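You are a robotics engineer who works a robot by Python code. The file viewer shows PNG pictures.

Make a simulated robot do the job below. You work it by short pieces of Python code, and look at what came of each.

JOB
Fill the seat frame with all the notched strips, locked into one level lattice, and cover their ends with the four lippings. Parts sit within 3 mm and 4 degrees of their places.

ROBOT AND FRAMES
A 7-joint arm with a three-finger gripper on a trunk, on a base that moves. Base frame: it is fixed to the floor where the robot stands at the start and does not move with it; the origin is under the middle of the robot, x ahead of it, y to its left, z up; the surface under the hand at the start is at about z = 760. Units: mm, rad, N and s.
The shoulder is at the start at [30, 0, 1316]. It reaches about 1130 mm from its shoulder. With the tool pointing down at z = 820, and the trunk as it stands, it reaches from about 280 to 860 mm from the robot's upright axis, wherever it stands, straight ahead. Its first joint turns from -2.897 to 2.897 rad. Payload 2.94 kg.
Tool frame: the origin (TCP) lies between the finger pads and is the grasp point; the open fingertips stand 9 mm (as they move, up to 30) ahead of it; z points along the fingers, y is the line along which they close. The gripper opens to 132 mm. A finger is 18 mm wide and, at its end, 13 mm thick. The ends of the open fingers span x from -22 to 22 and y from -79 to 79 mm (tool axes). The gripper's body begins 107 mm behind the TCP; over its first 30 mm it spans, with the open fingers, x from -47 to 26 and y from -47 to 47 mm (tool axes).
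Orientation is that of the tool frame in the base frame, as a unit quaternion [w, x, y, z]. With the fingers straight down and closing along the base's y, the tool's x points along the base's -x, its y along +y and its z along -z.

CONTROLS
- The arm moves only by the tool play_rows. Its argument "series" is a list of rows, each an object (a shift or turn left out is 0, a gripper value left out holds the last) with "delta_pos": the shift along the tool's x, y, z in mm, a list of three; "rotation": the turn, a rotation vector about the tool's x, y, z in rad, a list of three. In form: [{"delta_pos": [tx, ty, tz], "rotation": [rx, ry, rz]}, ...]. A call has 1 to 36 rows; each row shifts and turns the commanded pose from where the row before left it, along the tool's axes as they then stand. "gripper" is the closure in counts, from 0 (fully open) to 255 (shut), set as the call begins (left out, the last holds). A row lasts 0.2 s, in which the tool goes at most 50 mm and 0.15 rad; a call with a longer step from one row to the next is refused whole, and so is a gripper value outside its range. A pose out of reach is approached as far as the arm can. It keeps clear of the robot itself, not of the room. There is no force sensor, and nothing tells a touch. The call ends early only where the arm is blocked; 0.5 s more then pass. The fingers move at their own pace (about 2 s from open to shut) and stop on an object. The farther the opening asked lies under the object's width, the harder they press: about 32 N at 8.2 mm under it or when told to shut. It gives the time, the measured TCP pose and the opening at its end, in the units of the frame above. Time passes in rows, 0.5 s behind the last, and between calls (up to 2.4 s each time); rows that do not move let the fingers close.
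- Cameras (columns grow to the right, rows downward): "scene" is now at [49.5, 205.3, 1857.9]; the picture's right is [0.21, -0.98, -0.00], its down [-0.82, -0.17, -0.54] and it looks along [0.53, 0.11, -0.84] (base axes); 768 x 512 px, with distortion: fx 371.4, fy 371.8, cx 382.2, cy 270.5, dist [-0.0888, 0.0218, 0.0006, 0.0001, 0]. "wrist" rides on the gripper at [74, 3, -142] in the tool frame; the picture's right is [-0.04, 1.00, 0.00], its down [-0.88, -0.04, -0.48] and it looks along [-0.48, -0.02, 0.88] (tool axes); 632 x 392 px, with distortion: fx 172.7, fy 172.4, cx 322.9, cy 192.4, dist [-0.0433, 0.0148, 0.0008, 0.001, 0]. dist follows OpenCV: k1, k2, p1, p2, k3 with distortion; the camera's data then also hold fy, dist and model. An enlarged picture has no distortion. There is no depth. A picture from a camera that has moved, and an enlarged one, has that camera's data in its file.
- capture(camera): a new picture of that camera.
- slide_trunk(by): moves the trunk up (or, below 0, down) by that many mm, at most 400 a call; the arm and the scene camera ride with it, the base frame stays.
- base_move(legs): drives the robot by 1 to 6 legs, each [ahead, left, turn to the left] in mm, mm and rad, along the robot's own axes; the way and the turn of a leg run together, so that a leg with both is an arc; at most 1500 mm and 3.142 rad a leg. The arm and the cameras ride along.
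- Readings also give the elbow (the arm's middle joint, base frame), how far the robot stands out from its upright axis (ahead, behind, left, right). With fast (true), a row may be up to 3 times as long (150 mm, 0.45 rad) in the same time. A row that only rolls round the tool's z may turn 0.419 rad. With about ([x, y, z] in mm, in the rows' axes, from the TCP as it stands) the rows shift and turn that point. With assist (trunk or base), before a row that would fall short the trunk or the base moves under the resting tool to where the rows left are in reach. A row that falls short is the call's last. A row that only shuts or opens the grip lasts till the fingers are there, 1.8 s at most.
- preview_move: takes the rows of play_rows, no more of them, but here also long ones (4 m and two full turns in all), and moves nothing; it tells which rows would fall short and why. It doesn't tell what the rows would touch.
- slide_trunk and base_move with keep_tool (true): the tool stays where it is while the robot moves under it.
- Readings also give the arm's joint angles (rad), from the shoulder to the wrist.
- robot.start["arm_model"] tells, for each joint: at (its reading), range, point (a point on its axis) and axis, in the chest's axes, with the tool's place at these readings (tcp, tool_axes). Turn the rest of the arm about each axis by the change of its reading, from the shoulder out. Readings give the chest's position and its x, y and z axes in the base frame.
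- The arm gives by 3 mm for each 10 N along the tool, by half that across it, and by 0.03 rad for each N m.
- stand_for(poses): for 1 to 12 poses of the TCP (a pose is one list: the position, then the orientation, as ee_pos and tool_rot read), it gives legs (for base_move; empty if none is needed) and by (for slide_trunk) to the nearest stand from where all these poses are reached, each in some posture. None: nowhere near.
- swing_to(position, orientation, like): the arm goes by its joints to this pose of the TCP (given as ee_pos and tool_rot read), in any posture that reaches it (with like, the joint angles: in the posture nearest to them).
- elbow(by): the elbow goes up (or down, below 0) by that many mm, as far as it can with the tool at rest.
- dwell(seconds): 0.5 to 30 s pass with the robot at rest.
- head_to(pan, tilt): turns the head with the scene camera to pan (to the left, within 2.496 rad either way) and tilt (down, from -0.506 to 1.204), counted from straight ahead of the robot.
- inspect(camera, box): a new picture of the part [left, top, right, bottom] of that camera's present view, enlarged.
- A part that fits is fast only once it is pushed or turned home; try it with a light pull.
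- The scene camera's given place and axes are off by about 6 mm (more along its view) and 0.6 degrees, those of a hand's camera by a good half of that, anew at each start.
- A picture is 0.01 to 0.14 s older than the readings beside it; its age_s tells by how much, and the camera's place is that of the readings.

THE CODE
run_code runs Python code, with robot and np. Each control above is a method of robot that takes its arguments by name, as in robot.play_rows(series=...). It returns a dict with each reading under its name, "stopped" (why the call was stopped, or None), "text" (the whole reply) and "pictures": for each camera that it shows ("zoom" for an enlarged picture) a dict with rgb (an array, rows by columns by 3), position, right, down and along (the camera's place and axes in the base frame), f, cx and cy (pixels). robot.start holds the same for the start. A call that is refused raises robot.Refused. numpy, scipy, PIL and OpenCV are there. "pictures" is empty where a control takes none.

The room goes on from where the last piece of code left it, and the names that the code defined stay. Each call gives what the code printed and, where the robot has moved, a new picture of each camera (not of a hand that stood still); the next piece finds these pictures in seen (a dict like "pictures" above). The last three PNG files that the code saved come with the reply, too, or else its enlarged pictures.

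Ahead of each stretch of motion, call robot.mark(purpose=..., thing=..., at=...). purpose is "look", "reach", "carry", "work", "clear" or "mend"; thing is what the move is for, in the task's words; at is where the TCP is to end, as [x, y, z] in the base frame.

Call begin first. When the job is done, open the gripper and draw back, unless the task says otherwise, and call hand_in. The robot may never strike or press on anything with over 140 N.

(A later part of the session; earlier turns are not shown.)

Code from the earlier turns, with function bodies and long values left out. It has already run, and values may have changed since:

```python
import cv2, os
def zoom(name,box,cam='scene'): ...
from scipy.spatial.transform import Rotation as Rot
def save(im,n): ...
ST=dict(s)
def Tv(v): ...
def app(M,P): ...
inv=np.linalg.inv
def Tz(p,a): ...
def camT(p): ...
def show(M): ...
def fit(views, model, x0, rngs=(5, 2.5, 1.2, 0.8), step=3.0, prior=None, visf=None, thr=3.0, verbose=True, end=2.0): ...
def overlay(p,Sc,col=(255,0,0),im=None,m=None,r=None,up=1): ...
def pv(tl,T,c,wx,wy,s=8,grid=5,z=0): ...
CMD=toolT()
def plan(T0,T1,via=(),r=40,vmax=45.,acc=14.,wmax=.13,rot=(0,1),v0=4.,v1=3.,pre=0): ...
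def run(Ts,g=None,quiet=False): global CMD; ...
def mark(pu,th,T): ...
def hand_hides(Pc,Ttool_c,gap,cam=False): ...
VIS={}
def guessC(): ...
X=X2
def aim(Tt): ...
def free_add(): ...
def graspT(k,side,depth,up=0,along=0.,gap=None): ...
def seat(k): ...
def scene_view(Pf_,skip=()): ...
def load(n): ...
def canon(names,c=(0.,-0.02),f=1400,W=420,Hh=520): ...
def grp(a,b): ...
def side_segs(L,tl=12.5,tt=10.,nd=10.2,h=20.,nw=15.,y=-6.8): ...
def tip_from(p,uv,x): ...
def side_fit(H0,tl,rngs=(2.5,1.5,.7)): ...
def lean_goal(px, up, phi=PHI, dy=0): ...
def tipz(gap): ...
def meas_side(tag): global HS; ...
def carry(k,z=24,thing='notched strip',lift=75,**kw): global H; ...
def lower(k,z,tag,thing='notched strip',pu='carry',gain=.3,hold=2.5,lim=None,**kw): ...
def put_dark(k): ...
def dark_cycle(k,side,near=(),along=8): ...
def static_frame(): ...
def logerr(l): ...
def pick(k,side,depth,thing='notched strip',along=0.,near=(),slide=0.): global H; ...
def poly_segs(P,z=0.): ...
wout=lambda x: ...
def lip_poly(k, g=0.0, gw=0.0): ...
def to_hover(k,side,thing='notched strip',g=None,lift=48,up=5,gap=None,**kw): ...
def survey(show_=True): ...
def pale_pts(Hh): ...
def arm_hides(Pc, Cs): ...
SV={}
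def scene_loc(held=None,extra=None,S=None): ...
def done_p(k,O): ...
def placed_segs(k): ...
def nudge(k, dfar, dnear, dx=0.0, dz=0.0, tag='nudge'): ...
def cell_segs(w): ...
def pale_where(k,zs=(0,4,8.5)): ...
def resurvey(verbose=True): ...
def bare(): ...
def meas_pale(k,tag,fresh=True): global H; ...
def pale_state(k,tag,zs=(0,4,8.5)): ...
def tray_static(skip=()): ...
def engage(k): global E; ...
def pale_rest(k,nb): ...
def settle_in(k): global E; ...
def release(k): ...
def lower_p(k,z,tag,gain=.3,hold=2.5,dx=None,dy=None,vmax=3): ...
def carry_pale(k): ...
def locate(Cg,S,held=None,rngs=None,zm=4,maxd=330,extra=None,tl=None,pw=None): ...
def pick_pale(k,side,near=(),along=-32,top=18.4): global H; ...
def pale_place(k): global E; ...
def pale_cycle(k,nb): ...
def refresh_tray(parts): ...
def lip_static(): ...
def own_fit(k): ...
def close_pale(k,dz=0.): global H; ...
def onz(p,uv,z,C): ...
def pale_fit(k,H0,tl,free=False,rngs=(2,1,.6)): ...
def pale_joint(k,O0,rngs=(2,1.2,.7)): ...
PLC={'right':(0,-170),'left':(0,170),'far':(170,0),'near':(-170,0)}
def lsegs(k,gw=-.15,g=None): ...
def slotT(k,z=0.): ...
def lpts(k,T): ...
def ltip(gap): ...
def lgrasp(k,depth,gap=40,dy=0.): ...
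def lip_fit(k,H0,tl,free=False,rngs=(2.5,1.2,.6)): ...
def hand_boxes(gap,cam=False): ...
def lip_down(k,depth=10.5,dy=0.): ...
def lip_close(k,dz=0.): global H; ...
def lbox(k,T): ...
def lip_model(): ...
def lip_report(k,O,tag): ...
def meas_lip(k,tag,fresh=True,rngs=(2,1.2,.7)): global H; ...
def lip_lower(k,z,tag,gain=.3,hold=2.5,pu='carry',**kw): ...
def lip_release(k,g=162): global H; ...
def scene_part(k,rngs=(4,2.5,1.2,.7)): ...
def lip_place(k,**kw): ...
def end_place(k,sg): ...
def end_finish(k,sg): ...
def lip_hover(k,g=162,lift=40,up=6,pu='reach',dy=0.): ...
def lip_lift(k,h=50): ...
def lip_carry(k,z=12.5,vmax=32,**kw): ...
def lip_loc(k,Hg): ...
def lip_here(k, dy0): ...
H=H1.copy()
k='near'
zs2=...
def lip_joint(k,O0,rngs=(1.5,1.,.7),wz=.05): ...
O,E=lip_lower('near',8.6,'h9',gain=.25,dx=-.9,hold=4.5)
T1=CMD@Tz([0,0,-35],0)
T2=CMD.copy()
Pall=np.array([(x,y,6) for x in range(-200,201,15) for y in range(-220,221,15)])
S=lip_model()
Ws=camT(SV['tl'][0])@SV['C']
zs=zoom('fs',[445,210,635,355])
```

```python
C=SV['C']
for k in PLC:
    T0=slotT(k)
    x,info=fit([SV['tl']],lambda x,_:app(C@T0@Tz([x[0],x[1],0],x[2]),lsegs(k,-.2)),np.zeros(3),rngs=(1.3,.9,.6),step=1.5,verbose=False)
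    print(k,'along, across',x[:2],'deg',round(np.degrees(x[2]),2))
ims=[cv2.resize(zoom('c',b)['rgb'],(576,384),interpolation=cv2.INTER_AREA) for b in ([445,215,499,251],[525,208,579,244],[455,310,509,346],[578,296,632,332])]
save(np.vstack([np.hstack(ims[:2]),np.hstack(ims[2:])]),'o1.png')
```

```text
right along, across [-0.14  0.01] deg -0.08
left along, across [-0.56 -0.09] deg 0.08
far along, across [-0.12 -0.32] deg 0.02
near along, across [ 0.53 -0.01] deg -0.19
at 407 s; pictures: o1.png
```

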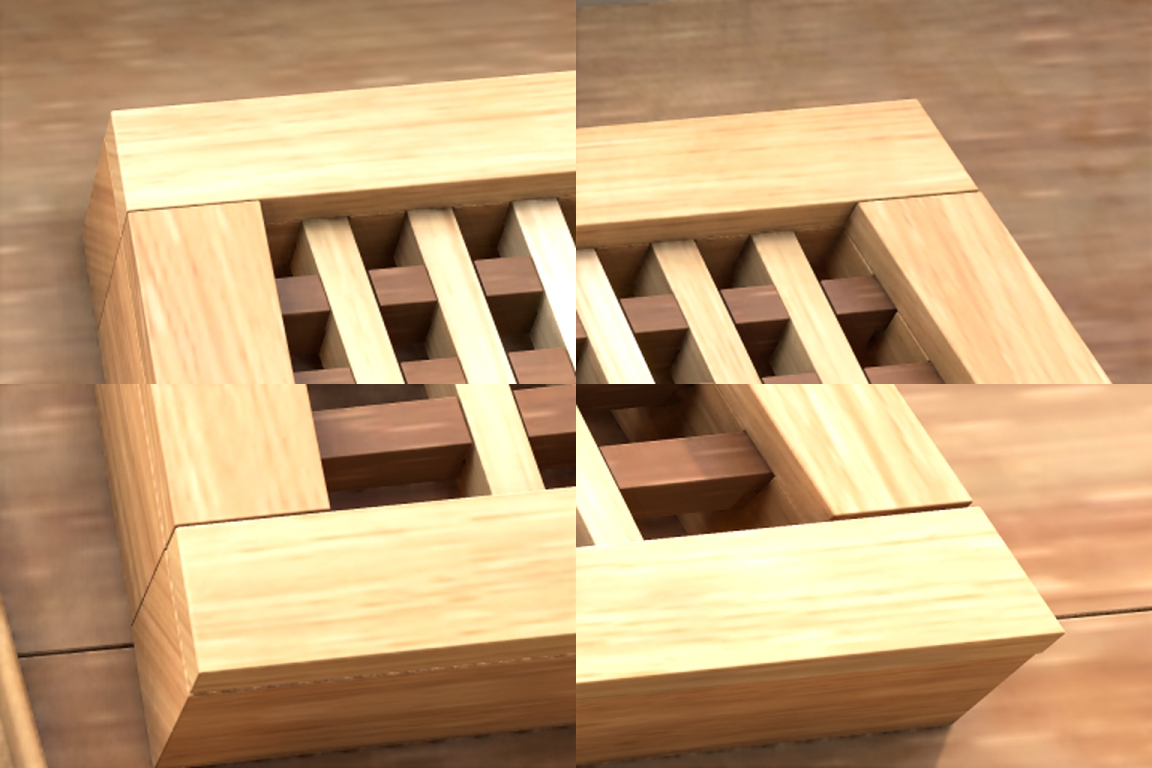

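Request:
hand_in()

```text
Handed in.
```

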